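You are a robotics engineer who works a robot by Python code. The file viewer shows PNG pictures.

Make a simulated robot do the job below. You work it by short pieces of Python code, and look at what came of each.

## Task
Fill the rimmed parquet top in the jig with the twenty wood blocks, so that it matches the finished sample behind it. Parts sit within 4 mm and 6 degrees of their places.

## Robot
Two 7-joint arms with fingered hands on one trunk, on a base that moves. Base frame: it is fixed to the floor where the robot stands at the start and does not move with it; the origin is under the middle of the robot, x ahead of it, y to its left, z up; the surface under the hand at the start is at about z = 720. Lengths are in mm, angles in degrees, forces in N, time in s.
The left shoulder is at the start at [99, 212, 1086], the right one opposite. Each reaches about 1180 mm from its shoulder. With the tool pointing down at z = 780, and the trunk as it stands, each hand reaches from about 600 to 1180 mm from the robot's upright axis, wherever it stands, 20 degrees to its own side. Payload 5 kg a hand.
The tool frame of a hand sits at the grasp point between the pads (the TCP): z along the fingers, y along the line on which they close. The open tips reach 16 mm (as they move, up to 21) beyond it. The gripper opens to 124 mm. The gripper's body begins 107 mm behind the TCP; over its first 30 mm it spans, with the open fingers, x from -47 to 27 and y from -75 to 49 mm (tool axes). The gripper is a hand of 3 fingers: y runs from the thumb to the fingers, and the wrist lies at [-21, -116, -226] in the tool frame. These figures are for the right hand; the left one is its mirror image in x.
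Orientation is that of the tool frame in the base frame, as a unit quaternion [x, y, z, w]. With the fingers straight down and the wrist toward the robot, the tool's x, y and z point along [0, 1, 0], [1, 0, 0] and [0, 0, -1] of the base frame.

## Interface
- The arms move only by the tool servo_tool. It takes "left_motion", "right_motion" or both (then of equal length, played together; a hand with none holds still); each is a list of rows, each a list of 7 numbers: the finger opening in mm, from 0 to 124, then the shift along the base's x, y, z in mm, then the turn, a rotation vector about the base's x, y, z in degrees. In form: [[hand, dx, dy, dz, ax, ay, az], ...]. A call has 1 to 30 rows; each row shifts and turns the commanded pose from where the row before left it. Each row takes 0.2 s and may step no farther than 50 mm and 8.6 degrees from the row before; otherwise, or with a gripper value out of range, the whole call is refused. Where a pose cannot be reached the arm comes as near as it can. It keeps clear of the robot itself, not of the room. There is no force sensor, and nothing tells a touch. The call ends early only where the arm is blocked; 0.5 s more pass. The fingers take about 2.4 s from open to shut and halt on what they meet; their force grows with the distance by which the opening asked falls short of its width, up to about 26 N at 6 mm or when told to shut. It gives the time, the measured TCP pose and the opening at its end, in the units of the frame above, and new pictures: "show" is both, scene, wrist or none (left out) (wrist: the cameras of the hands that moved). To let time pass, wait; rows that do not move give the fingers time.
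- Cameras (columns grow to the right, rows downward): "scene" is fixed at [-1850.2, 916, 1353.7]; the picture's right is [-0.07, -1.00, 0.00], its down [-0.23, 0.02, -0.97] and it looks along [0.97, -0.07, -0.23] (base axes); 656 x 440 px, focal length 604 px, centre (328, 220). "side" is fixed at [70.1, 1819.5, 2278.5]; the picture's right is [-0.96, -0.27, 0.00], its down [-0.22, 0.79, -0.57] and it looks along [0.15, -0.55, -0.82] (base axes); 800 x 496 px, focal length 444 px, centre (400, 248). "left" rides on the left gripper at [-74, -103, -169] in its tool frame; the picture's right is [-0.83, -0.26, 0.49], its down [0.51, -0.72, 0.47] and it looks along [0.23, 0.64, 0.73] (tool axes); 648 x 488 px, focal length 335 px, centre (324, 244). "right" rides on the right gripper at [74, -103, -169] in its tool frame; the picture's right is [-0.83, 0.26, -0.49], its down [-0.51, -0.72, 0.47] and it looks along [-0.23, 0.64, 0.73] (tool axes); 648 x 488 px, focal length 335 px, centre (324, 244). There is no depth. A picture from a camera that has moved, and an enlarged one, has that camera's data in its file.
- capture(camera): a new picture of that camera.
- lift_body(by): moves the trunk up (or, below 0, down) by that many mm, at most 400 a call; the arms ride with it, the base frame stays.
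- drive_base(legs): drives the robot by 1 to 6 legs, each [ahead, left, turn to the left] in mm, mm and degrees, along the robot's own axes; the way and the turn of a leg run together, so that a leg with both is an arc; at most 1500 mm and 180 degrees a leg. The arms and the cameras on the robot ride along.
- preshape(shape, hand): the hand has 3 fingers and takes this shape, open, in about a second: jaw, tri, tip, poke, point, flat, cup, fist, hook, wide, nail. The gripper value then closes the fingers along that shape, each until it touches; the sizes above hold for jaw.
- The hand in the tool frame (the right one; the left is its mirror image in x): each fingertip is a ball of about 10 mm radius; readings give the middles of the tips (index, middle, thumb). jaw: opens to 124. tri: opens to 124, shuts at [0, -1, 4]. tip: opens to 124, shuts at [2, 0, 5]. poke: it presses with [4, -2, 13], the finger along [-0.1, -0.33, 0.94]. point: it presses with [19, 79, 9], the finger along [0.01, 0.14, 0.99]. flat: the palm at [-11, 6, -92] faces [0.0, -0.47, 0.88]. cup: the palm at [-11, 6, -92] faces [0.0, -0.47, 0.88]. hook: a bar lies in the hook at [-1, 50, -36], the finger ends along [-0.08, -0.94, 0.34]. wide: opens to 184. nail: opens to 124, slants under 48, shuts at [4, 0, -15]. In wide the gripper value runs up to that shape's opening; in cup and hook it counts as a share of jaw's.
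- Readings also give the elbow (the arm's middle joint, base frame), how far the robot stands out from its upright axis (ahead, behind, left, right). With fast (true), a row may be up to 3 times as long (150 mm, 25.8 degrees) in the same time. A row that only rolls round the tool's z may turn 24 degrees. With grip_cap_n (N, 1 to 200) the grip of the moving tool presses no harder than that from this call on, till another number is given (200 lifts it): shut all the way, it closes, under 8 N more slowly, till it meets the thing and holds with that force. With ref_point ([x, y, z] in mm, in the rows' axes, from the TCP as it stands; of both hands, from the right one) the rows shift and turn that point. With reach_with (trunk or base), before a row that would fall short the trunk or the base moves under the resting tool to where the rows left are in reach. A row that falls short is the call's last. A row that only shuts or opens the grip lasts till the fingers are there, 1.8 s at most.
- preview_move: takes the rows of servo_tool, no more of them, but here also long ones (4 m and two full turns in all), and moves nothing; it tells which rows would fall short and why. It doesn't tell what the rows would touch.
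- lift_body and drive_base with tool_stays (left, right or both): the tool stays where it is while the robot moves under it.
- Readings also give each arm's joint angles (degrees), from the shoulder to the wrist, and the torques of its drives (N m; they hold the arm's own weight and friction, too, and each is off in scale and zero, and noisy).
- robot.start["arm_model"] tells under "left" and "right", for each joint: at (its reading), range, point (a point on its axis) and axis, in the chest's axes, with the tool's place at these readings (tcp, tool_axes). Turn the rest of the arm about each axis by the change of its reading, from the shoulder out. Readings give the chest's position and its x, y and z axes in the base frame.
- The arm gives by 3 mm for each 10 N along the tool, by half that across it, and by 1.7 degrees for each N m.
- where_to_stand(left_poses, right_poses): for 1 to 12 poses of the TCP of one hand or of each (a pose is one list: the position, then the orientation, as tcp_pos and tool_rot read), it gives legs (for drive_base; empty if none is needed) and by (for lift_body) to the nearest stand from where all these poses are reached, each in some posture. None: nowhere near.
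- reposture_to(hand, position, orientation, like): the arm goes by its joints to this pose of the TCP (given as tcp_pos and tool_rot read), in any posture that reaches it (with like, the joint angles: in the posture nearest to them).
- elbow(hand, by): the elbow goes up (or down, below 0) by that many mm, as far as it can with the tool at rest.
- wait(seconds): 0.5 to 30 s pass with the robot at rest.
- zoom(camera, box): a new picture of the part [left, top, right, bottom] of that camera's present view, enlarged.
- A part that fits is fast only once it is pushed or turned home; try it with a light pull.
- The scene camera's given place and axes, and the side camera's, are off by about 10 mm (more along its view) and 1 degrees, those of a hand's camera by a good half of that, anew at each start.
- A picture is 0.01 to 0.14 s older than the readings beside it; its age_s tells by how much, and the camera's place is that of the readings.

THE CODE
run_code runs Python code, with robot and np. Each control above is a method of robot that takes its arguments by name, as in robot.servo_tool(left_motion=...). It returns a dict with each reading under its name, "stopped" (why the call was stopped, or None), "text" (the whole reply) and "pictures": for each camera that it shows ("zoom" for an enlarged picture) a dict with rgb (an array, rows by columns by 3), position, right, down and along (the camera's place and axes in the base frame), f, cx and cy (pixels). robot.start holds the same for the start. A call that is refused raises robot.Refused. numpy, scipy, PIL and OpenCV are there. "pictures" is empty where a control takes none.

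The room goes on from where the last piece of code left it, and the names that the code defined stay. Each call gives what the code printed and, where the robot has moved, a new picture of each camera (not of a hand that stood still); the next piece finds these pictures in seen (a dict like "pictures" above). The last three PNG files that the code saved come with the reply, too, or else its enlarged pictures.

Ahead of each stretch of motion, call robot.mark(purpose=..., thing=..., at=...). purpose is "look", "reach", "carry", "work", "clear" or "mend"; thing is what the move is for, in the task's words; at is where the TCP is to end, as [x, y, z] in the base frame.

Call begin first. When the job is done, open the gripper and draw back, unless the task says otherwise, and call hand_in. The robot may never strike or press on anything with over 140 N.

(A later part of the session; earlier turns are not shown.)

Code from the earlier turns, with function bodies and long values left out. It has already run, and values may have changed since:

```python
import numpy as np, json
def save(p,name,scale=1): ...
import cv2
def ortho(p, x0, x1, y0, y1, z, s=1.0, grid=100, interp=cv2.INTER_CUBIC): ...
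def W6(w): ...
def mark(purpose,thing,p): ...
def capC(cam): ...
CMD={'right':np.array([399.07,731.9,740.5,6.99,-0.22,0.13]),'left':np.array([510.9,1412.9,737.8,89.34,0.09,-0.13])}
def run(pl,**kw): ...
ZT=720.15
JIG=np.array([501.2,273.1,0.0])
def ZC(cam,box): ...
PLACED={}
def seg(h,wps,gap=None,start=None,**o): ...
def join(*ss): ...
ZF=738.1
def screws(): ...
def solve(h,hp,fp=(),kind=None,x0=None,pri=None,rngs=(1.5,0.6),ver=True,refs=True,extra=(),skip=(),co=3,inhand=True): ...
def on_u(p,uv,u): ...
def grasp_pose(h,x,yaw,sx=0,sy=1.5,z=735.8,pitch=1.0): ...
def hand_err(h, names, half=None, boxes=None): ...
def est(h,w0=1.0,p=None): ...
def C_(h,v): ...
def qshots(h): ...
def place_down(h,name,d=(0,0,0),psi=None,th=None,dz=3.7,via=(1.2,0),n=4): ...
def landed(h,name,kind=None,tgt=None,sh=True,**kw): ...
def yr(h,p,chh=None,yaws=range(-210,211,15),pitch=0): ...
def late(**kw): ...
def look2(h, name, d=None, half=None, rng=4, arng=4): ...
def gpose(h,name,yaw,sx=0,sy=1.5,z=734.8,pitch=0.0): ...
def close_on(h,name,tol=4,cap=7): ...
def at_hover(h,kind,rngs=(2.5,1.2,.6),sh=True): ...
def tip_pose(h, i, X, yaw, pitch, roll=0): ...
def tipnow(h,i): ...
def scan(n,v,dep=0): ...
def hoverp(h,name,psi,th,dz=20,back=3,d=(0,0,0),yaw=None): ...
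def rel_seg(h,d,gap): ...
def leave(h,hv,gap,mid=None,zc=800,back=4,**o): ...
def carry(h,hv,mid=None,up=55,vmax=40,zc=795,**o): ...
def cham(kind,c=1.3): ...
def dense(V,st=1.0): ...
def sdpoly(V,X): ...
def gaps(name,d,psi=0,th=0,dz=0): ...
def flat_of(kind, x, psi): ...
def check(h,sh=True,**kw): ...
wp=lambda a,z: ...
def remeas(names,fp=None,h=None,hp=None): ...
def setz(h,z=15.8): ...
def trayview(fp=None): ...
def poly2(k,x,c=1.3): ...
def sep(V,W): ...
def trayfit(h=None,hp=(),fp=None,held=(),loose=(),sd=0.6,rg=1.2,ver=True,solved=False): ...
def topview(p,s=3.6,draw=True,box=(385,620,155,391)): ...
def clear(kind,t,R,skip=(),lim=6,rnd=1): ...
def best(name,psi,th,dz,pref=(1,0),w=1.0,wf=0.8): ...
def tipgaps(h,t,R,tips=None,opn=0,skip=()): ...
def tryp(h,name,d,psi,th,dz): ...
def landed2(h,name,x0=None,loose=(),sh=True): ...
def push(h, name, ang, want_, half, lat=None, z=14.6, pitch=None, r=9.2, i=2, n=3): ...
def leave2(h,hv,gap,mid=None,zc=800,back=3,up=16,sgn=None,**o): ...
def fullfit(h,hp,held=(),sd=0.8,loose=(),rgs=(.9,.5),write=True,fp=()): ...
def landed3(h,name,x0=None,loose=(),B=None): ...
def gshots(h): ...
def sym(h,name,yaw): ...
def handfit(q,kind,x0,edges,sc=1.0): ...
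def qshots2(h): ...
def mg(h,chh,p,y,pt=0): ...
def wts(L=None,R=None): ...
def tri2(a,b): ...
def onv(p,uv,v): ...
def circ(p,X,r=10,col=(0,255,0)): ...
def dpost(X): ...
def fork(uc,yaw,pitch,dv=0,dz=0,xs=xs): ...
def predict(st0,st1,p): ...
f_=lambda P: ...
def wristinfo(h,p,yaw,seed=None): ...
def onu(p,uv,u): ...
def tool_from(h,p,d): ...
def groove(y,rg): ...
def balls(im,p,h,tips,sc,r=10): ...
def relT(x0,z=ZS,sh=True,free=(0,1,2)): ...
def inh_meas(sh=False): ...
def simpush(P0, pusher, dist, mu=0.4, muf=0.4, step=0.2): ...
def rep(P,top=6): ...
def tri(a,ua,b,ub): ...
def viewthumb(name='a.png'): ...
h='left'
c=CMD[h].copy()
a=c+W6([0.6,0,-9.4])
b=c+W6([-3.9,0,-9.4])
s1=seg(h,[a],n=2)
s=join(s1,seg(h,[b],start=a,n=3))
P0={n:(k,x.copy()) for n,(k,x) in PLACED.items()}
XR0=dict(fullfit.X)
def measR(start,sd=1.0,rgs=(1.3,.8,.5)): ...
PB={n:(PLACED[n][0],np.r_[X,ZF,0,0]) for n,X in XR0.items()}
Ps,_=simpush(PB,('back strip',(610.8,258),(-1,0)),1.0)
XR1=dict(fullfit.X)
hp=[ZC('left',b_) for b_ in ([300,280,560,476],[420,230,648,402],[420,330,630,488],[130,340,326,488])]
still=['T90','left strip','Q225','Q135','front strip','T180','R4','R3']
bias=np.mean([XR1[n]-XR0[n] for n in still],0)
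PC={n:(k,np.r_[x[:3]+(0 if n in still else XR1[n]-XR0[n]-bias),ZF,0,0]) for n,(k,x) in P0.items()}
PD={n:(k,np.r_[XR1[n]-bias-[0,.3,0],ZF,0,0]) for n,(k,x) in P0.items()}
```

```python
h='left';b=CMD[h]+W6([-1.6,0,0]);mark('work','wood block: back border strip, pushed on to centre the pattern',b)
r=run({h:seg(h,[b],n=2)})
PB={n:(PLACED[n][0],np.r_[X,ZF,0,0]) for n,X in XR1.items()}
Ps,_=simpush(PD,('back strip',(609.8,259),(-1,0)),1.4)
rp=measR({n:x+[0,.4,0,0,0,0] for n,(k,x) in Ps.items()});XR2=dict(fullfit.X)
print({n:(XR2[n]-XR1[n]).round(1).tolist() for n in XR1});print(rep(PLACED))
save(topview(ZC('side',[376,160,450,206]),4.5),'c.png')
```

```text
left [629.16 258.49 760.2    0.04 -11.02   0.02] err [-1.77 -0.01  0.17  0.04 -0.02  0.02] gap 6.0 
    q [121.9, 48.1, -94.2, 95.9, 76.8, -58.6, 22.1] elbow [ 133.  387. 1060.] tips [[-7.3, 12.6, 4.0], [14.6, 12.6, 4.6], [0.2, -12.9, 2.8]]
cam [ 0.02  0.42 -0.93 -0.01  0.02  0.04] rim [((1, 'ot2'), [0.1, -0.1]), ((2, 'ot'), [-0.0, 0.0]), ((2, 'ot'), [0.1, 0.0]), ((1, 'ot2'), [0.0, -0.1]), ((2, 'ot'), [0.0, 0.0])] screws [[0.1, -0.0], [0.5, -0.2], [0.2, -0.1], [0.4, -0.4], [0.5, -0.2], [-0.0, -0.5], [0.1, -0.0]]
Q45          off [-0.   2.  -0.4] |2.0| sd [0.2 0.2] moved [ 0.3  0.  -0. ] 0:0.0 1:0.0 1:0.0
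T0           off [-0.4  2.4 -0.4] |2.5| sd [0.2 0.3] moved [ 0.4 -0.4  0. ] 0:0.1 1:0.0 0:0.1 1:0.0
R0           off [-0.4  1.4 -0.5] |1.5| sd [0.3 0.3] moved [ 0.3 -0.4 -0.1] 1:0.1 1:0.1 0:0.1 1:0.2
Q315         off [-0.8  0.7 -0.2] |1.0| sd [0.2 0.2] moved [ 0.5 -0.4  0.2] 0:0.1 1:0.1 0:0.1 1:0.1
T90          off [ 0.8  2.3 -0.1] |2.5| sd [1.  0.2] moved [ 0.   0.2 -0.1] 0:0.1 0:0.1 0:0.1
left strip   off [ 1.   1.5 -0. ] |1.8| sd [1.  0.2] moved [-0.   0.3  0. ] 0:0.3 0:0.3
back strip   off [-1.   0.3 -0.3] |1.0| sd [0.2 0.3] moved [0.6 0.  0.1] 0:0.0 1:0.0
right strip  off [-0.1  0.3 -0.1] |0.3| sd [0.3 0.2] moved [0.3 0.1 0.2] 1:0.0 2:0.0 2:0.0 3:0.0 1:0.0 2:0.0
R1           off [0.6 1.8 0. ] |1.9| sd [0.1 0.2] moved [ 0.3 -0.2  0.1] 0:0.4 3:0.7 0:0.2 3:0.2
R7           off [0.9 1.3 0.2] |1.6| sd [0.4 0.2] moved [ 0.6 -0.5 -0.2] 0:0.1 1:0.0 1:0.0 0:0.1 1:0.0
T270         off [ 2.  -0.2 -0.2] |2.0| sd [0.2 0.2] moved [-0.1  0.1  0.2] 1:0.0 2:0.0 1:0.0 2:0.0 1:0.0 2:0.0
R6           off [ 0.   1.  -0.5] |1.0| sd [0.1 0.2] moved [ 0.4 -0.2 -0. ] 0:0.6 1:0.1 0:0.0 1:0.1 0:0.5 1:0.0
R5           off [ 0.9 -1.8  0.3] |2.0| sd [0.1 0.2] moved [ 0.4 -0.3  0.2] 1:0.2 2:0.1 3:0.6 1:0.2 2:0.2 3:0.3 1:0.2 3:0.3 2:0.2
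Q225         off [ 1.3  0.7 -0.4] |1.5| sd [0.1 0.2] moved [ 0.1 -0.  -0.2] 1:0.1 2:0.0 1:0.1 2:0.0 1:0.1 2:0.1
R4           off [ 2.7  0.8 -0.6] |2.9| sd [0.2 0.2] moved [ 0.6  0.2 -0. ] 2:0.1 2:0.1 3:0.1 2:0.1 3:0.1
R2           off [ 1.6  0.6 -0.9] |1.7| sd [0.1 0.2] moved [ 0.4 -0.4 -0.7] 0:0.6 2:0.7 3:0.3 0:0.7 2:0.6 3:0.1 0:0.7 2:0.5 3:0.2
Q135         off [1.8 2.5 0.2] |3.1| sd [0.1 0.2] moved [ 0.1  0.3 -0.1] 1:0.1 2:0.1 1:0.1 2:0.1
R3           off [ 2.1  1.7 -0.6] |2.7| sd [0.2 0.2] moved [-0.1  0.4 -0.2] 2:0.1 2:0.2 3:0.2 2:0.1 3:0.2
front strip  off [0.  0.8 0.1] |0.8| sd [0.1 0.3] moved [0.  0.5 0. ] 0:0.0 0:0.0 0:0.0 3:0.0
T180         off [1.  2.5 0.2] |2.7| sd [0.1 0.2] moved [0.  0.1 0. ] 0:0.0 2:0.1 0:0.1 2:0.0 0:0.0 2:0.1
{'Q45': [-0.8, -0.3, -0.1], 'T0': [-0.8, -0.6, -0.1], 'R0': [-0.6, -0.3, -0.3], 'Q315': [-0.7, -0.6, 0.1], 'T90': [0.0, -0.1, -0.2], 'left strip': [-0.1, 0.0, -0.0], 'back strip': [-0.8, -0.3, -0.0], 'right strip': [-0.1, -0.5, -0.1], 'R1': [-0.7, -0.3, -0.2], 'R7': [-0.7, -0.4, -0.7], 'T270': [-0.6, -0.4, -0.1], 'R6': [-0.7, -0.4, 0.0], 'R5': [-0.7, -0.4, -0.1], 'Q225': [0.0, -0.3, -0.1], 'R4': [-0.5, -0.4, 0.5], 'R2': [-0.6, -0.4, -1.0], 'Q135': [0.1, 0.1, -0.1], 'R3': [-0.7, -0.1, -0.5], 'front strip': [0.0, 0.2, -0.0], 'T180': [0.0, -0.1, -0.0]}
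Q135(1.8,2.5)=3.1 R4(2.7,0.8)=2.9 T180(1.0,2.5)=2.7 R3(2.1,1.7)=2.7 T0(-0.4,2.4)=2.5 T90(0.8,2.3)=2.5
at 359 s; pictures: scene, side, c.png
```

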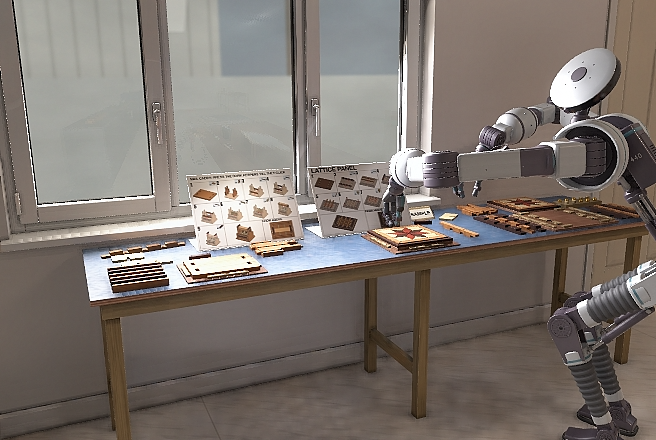

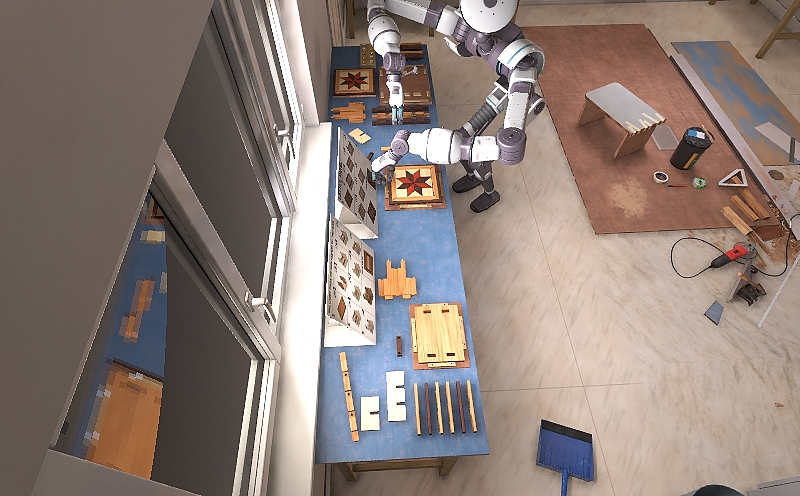

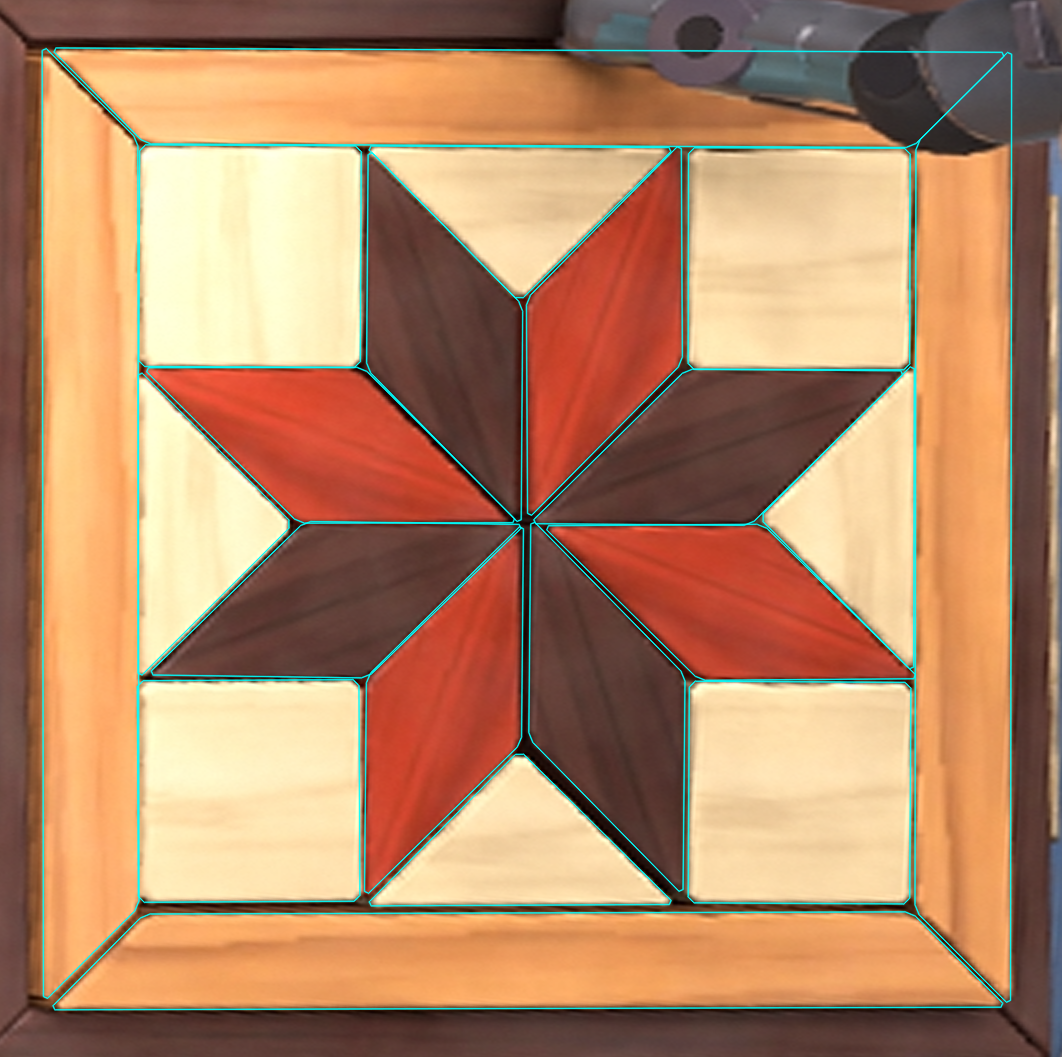

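```python
h='left';c=CMD[h].copy();s0=seg(h,[c+W6([1.5,0,14])],n=2)
s1=seg(h,[[612,268,812,0,-9,0],[450,400,850,2,-3,0],[330,480,850,3,0,0]],start=s0[0][-1],vmax=44,gap=70)
for i in range(3): s1[1][i][0]=6.0
s=join(s0,s1);print(s[0].round(0))
mark('clear','parquet top: finished, hands drawn back',s[0][-1])
r=run({h:s})
```

```text
[[631. 258. 760.   0. -11.   0.]
 [632. 258. 768.   0. -11.   0.]
 [632. 258. 774.   0. -11.   0.]
 [624. 263. 786.   0. -10.   0.]
 [604. 277. 804.   0.  -9.   0.]
 [571. 302. 819.   1.  -8.   0.]
 [538. 328. 829.   1.  -6.   0.]
 [504. 356. 837.   1.  -5.   0.]
 [470. 382. 842.   2.  -4.   0.]
 [434. 408. 846.   2.  -3.   0.]
 [399. 433. 849.   2.  -2.   0.]
 [363. 458. 850.   3.  -1.   0.]
 [341. 473. 850.   3.  -0.   0.]
 [330. 480. 850.   3.   0.   0.]]
left [326.86 480.46 849.8    2.75   0.     0.  ] err [-3.14  0.46 -0.2  -0.25  0.    0.  ] gap 68.7 
    q [119.6, 90.4, -84.8, 106.6, 97.3, -52.4, -12.8] elbow [-214.  360. 1085.] tips [[-8.5, 44.2, 6.0], [14.6, 43.9, 4.0], [-0.6, -46.6, 2.4]]
at 362 s; pictures: scene, left, side
```

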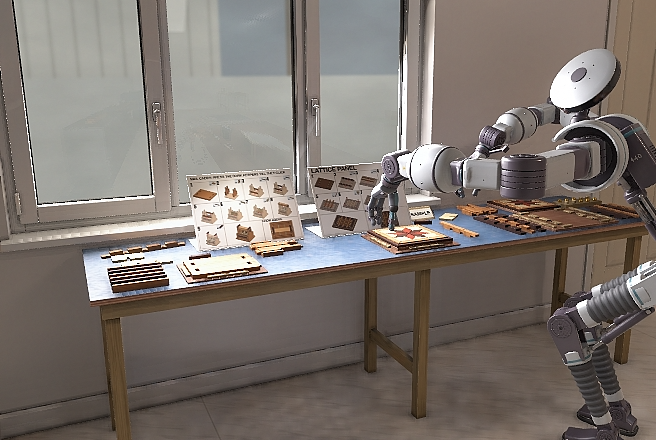

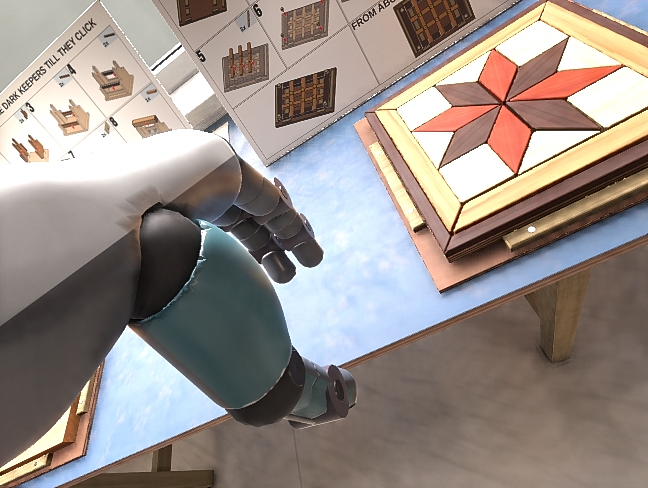

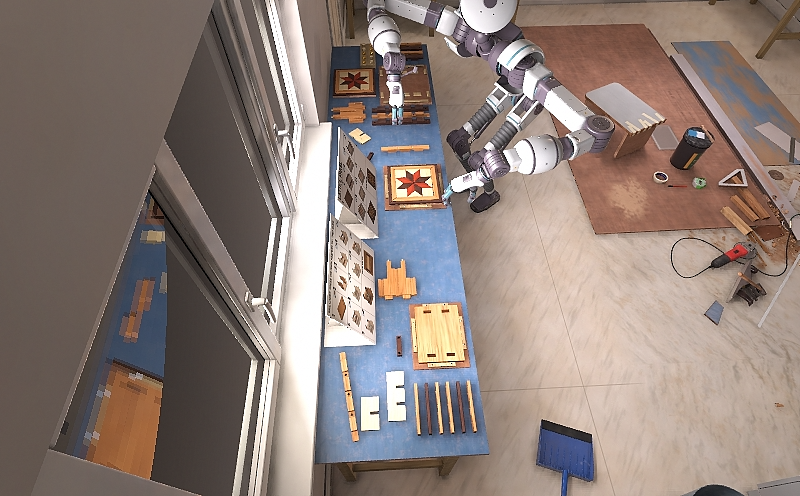

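```python
for n in PLACED: PLACED[n]=(PLACED[n][0],PLACED[n][1]-[0,.5,0,0,0,0])
lp=[ZC('left',b) for b in ([470,30,648,164],[420,0,598,134],[400,110,578,244],[350,60,520,188],[470,120,648,254])]
solve('left',lp,ver=False);fullfit('left',lp,sd=.7,rgs=(1.1,.8,.5));print(rep(PLACED))
sp=ZC('side',[378,158,452,212]);ss=ZC('side',[326,60,386,100])
A=ortho(sp,JIG[0]-128,JIG[0]+128,JIG[1]-128,JIG[1]+128,ZF+12,3,0);B=ortho(ss,787-128,787+128,-538-128,-538+128,743.6,3,0)
save(np.hstack([A,B]),'a.png')
s0_=robot.start['pictures']['side']['rgb'];s1_=robot.capture(camera='side')['pictures']['side']['rgb']
save(np.hstack([s0_[30:480,290:520],s1_[30:480,290:520]]),'b.png',2.6)
save(ZC('scene',[355,210,465,262]),'c.png',1.8)
```

```text
cam [-0.25 -0.53 -0.11 -0.06  0.04  0.01] rim [((0, 'ot2'), [-0.0, -0.0]), ((0, 'ot2'), [-0.0, -0.0]), ((3, 'ot'), [0.1, 0.1]), ((0, 'ot2'), [0.0, 0.0])] screws [[-0.0, 0.3], [-0.1, -0.2], [-0.2, 0.3], [-0.1, -0.2]]
Q45          off [ 0.1  1.2 -0.3] |1.2| sd [0.2 0.1] moved [ 0.2 -0.3  0.1] 0:0.0 3:0.1 0:0.0 3:0.1
T0           off [-0.2  1.9 -0.3] |1.9| sd [0.1 0.7] moved [ 0.2 -0.   0.1] 0:0.0 0:0.0 0:0.0
R0           off [-0.1  2.1 -0.2] |2.1| sd [0.2 0.1] moved [0.3 1.1 0.3] 2:0.1 2:0.1 3:0.0 2:0.1 3:0.0
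Q315         off [-0.5 -0.3 -0.3] |0.6| sd [0.2 0.2] moved [ 0.3 -0.5 -0.1] 0:0.0 3:0.0 0:0.0 3:0.0
T90          off [1.  1.7 0. ] |1.9| sd [0.5 0.5] moved [ 0.2 -0.2  0.1] 2:0.1 2:0.0
left strip   off [ 0.7  1.1 -0. ] |1.3| sd [0.3 0.1] moved [-0.3  0.1  0. ] 2:0.3 2:0.2 3:0.1
back strip   off [-0.8 -0.2 -0.3] |0.9| sd [0.2 0.7] moved [ 0.1 -0.   0.1] 0:0.0 0:0.0 0:0.0
right strip  off [-0.1 -0.6 -0.1] |0.6| sd [0.3 0.2] moved [ 0.1 -0.4  0.1] 0:0.1 0:0.0 1:0.0
R1           off [ 0.5  2.  -0.1] |2.1| sd [0.1 0.2] moved [-0.1  0.7 -0.2] 2:0.0 2:0.0 3:0.0 3:0.0 2:0.1 3:0.0
R7           off [1.  0.5 0.5] |1.2| sd [0.2 0.2] moved [ 0.1 -0.3  0.2] 0:0.1 3:0.1 0:0.1 3:0.1 0:0.0
T270         off [ 2.1 -1.1 -0.1] |2.4| sd [0.2 0.2] moved [ 0.1 -0.4  0.1] 0:0.0 1:0.0 0:0.0 1:0.0
R6           off [ 0.2  0.1 -0.3] |0.2| sd [0.1 0.2] moved [ 0.1 -0.4  0.2] 0:0.1 1:0.0 0:0.1 1:0.0 1:0.0
R5           off [ 1.  -2.6 -0.1] |2.8| sd [0.1 0.3] moved [ 0.  -0.3 -0.4] 0:0.0 1:0.0 0:0.0 1:0.0
Q225         off [ 1.4 -0.5 -0.6] |1.5| sd [0.2 0.2] moved [ 0.1 -0.7 -0.2] 0:0.0 3:0.0 0:0.0
R4           off [ 3.3  0.7 -0.9] |3.4| sd [0.3 0.2] moved [ 0.6  0.4 -0.3] 0:0.2 1:0.1 0:0.0 1:0.1 1:0.1
R2           off [ 1.4  0.3 -0.1] |1.4| sd [0.1 0.3] moved [-0.3  0.2  0.7] 2:0.0 2:0.0 2:0.0 3:0.0 2:0.0 3:0.0
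Q135         off [2.  1.4 0. ] |2.4| sd [0.1 0.1] moved [ 0.2 -0.6 -0.2] 0:0.0 3:0.0 0:0.0 3:0.0 0:0.0 3:0.0 0:0.0 3:0.0
R3           off [ 1.2  1.5 -0. ] |1.9| sd [0.2 0.1] moved [-0.8  0.3  0.5] 1:0.0 2:0.0 1:0.0 2:0.0 1:0.0 2:0.0 1:0.1 2:0.0 1:0.0 2:0.0
front strip  off [ 0.2 -0.3  0.1] |0.3| sd [0.1 0.3] moved [ 0.2 -0.6 -0. ] 2:0.0 2:0.0 3:0.0 2:0.0 2:0.0
T180         off [1.1 1.5 0. ] |1.8| sd [0.1 0.1] moved [ 0.1 -0.6 -0.2] 1:0.0 2:0.0 1:0.0 1:0.0 2:0.0 1:0.0 2:0.0
R4(3.3,0.7)=3.4 R5(1.0,-2.6)=2.8 Q135(2.0,1.4)=2.4 T270(2.1,-1.1)=2.4 R0(-0.1,2.1)=2.1 R1(0.5,2.0)=2.1
at 362 s; pictures: a.png, b.png, c.png
```

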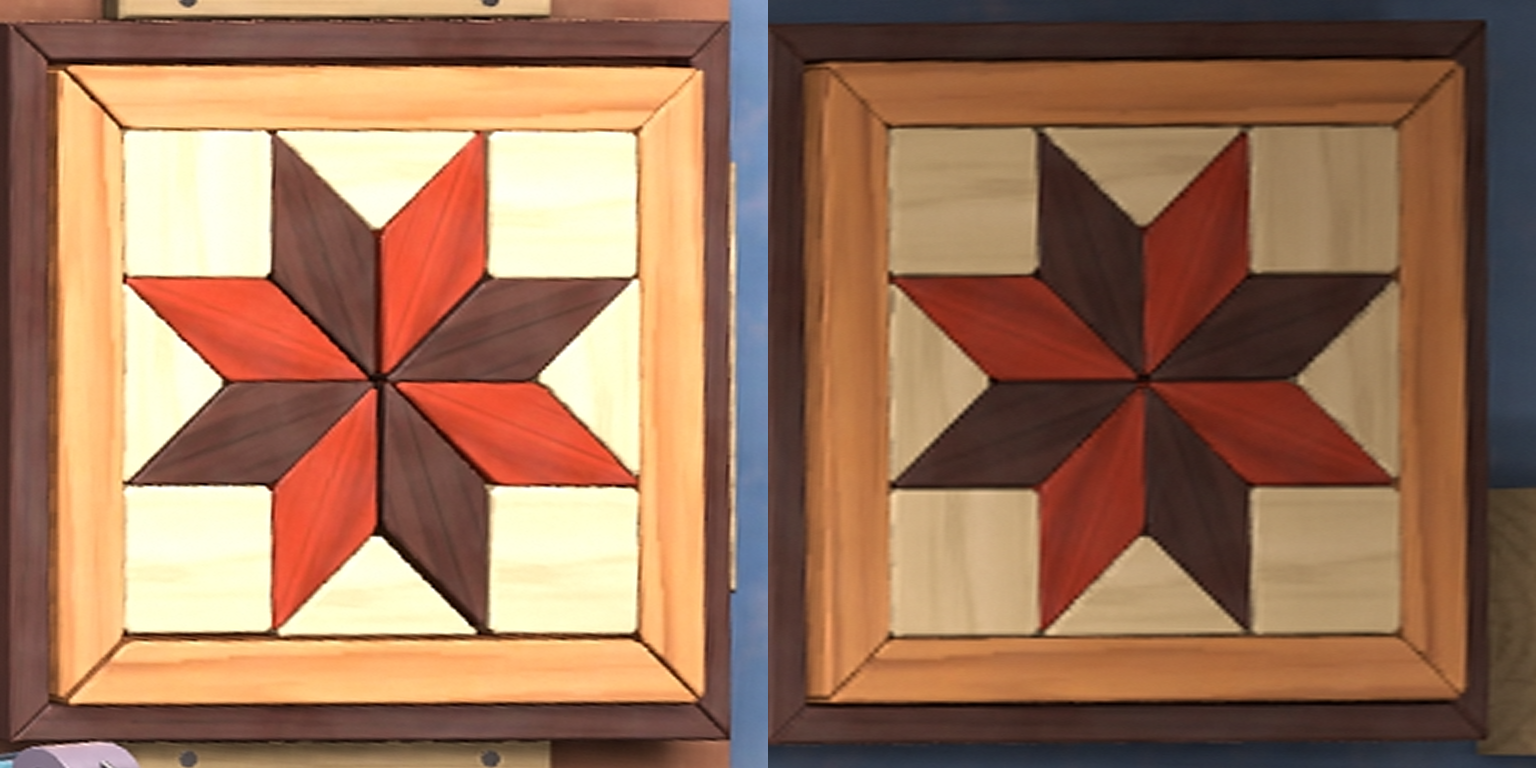

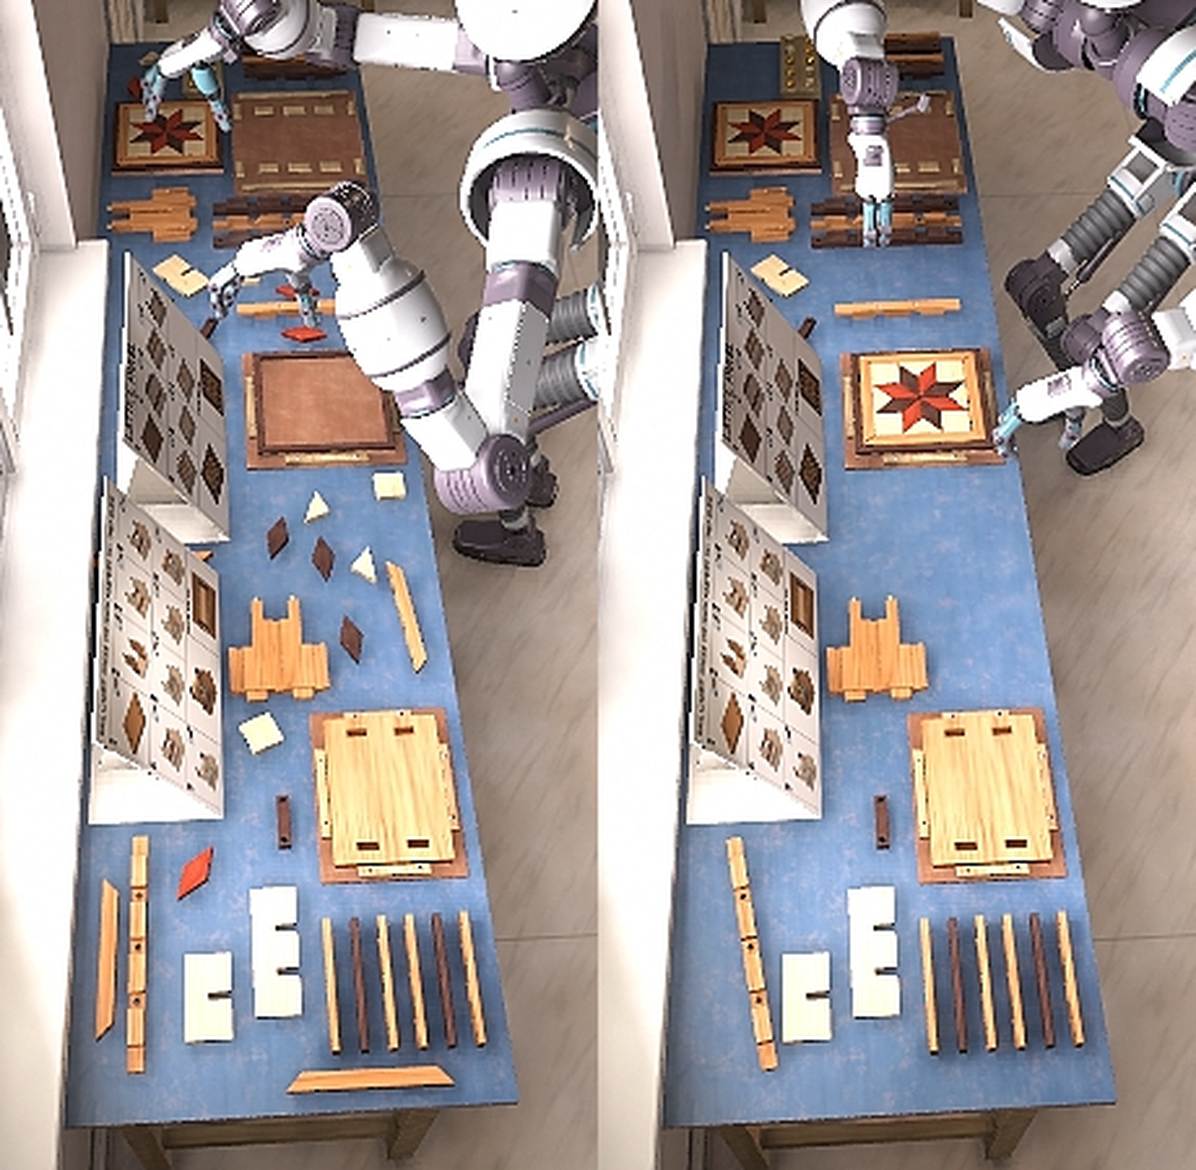

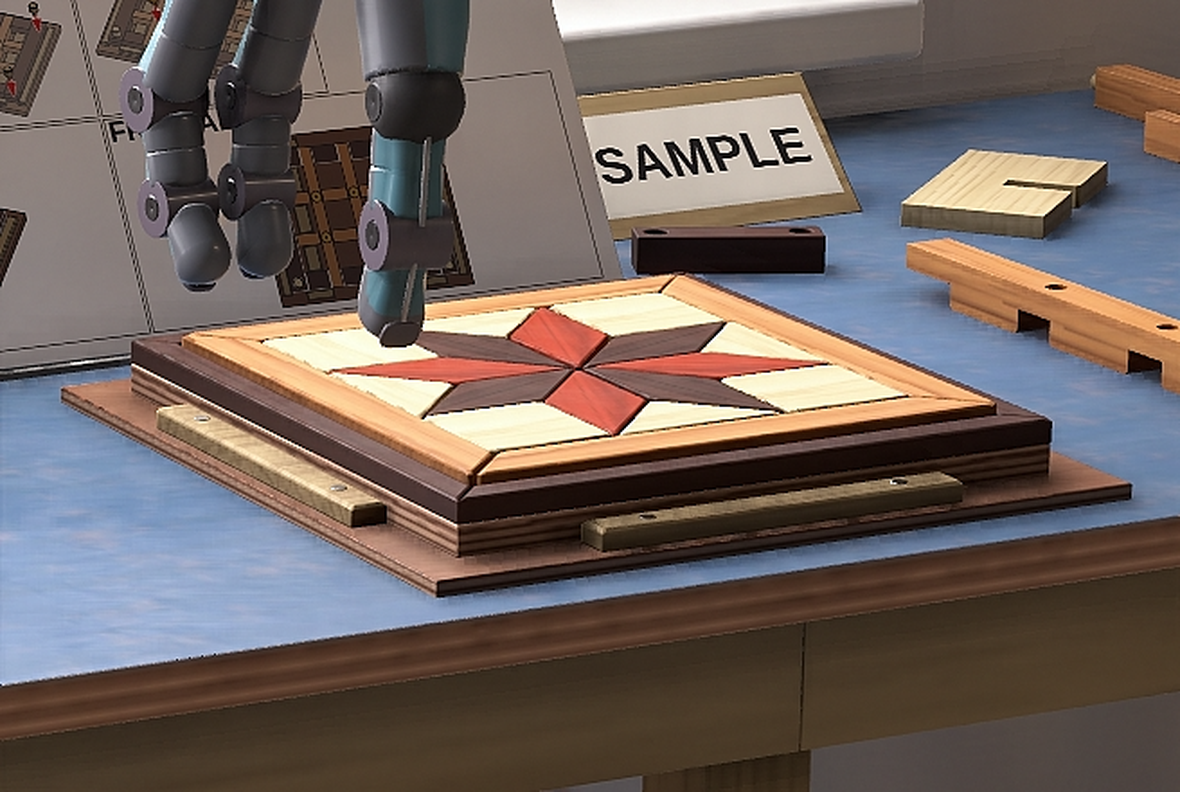

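```python
now=capC('side');st=dict(now);st['rgb']=robot.start['pictures']['side']['rgb']
box=(720,930,1040,1460);A=ortho(st,*box,ZT+18,2.6,0);B=ortho(now,*box,ZT+18,2.6,0)
save(np.vstack([A,B]),'a.png')
def bar(im,u0,u1):
    m=((im[...,0].astype(int)-im[...,2])>45).astype(np.uint8);m=cv2.morphologyEx(m,cv2.MORPH_CLOSE,np.ones((1,21),np.uint8));n,lab,s,c=cv2.connectedComponentsWithStats(m);out=[]
    for i in range(1,n):
        if s[i,4]>8000:
            P=np.argwhere(lab==i)[:,::-1].astype(np.float32);R=cv2.boxPoints(cv2.minAreaRect(P));U=np.c_[box[1]-R[:,1]/2.6,box[3]-R[:,0]/2.6];U=U[np.argsort(U[:,1])];out.append((U[:2].mean(0).round(0),U[2:].mean(0).round(0)))
    return out
print(bar(A,0,0));print(bar(B,0,0))
```

```text
[(array([ 851., 1145.], dtype=float32), array([ 853., 1345.], dtype=float32)), (array([ 814., 1082.], dtype=float32), array([ 813., 1390.], dtype=float32)), (array([ 711., 1119.], dtype=float32), array([ 767., 1160.], dtype=float32))]
[(array([ 820., 1084.], dtype=float32), array([ 768., 1388.], dtype=float32))]
at 362 s; pictures: a.png
```

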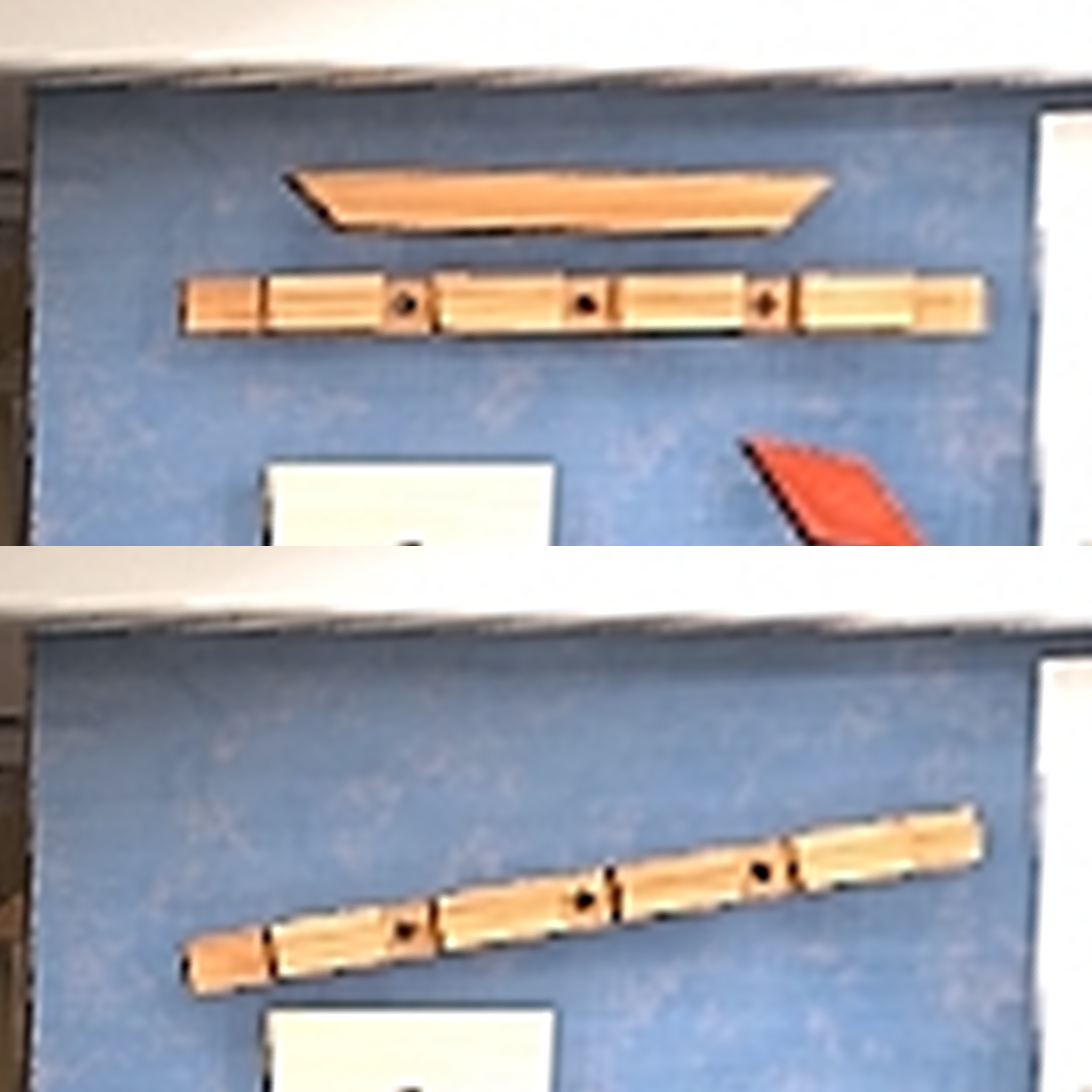

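Request:
hand_in()

```text
Handed in.
```

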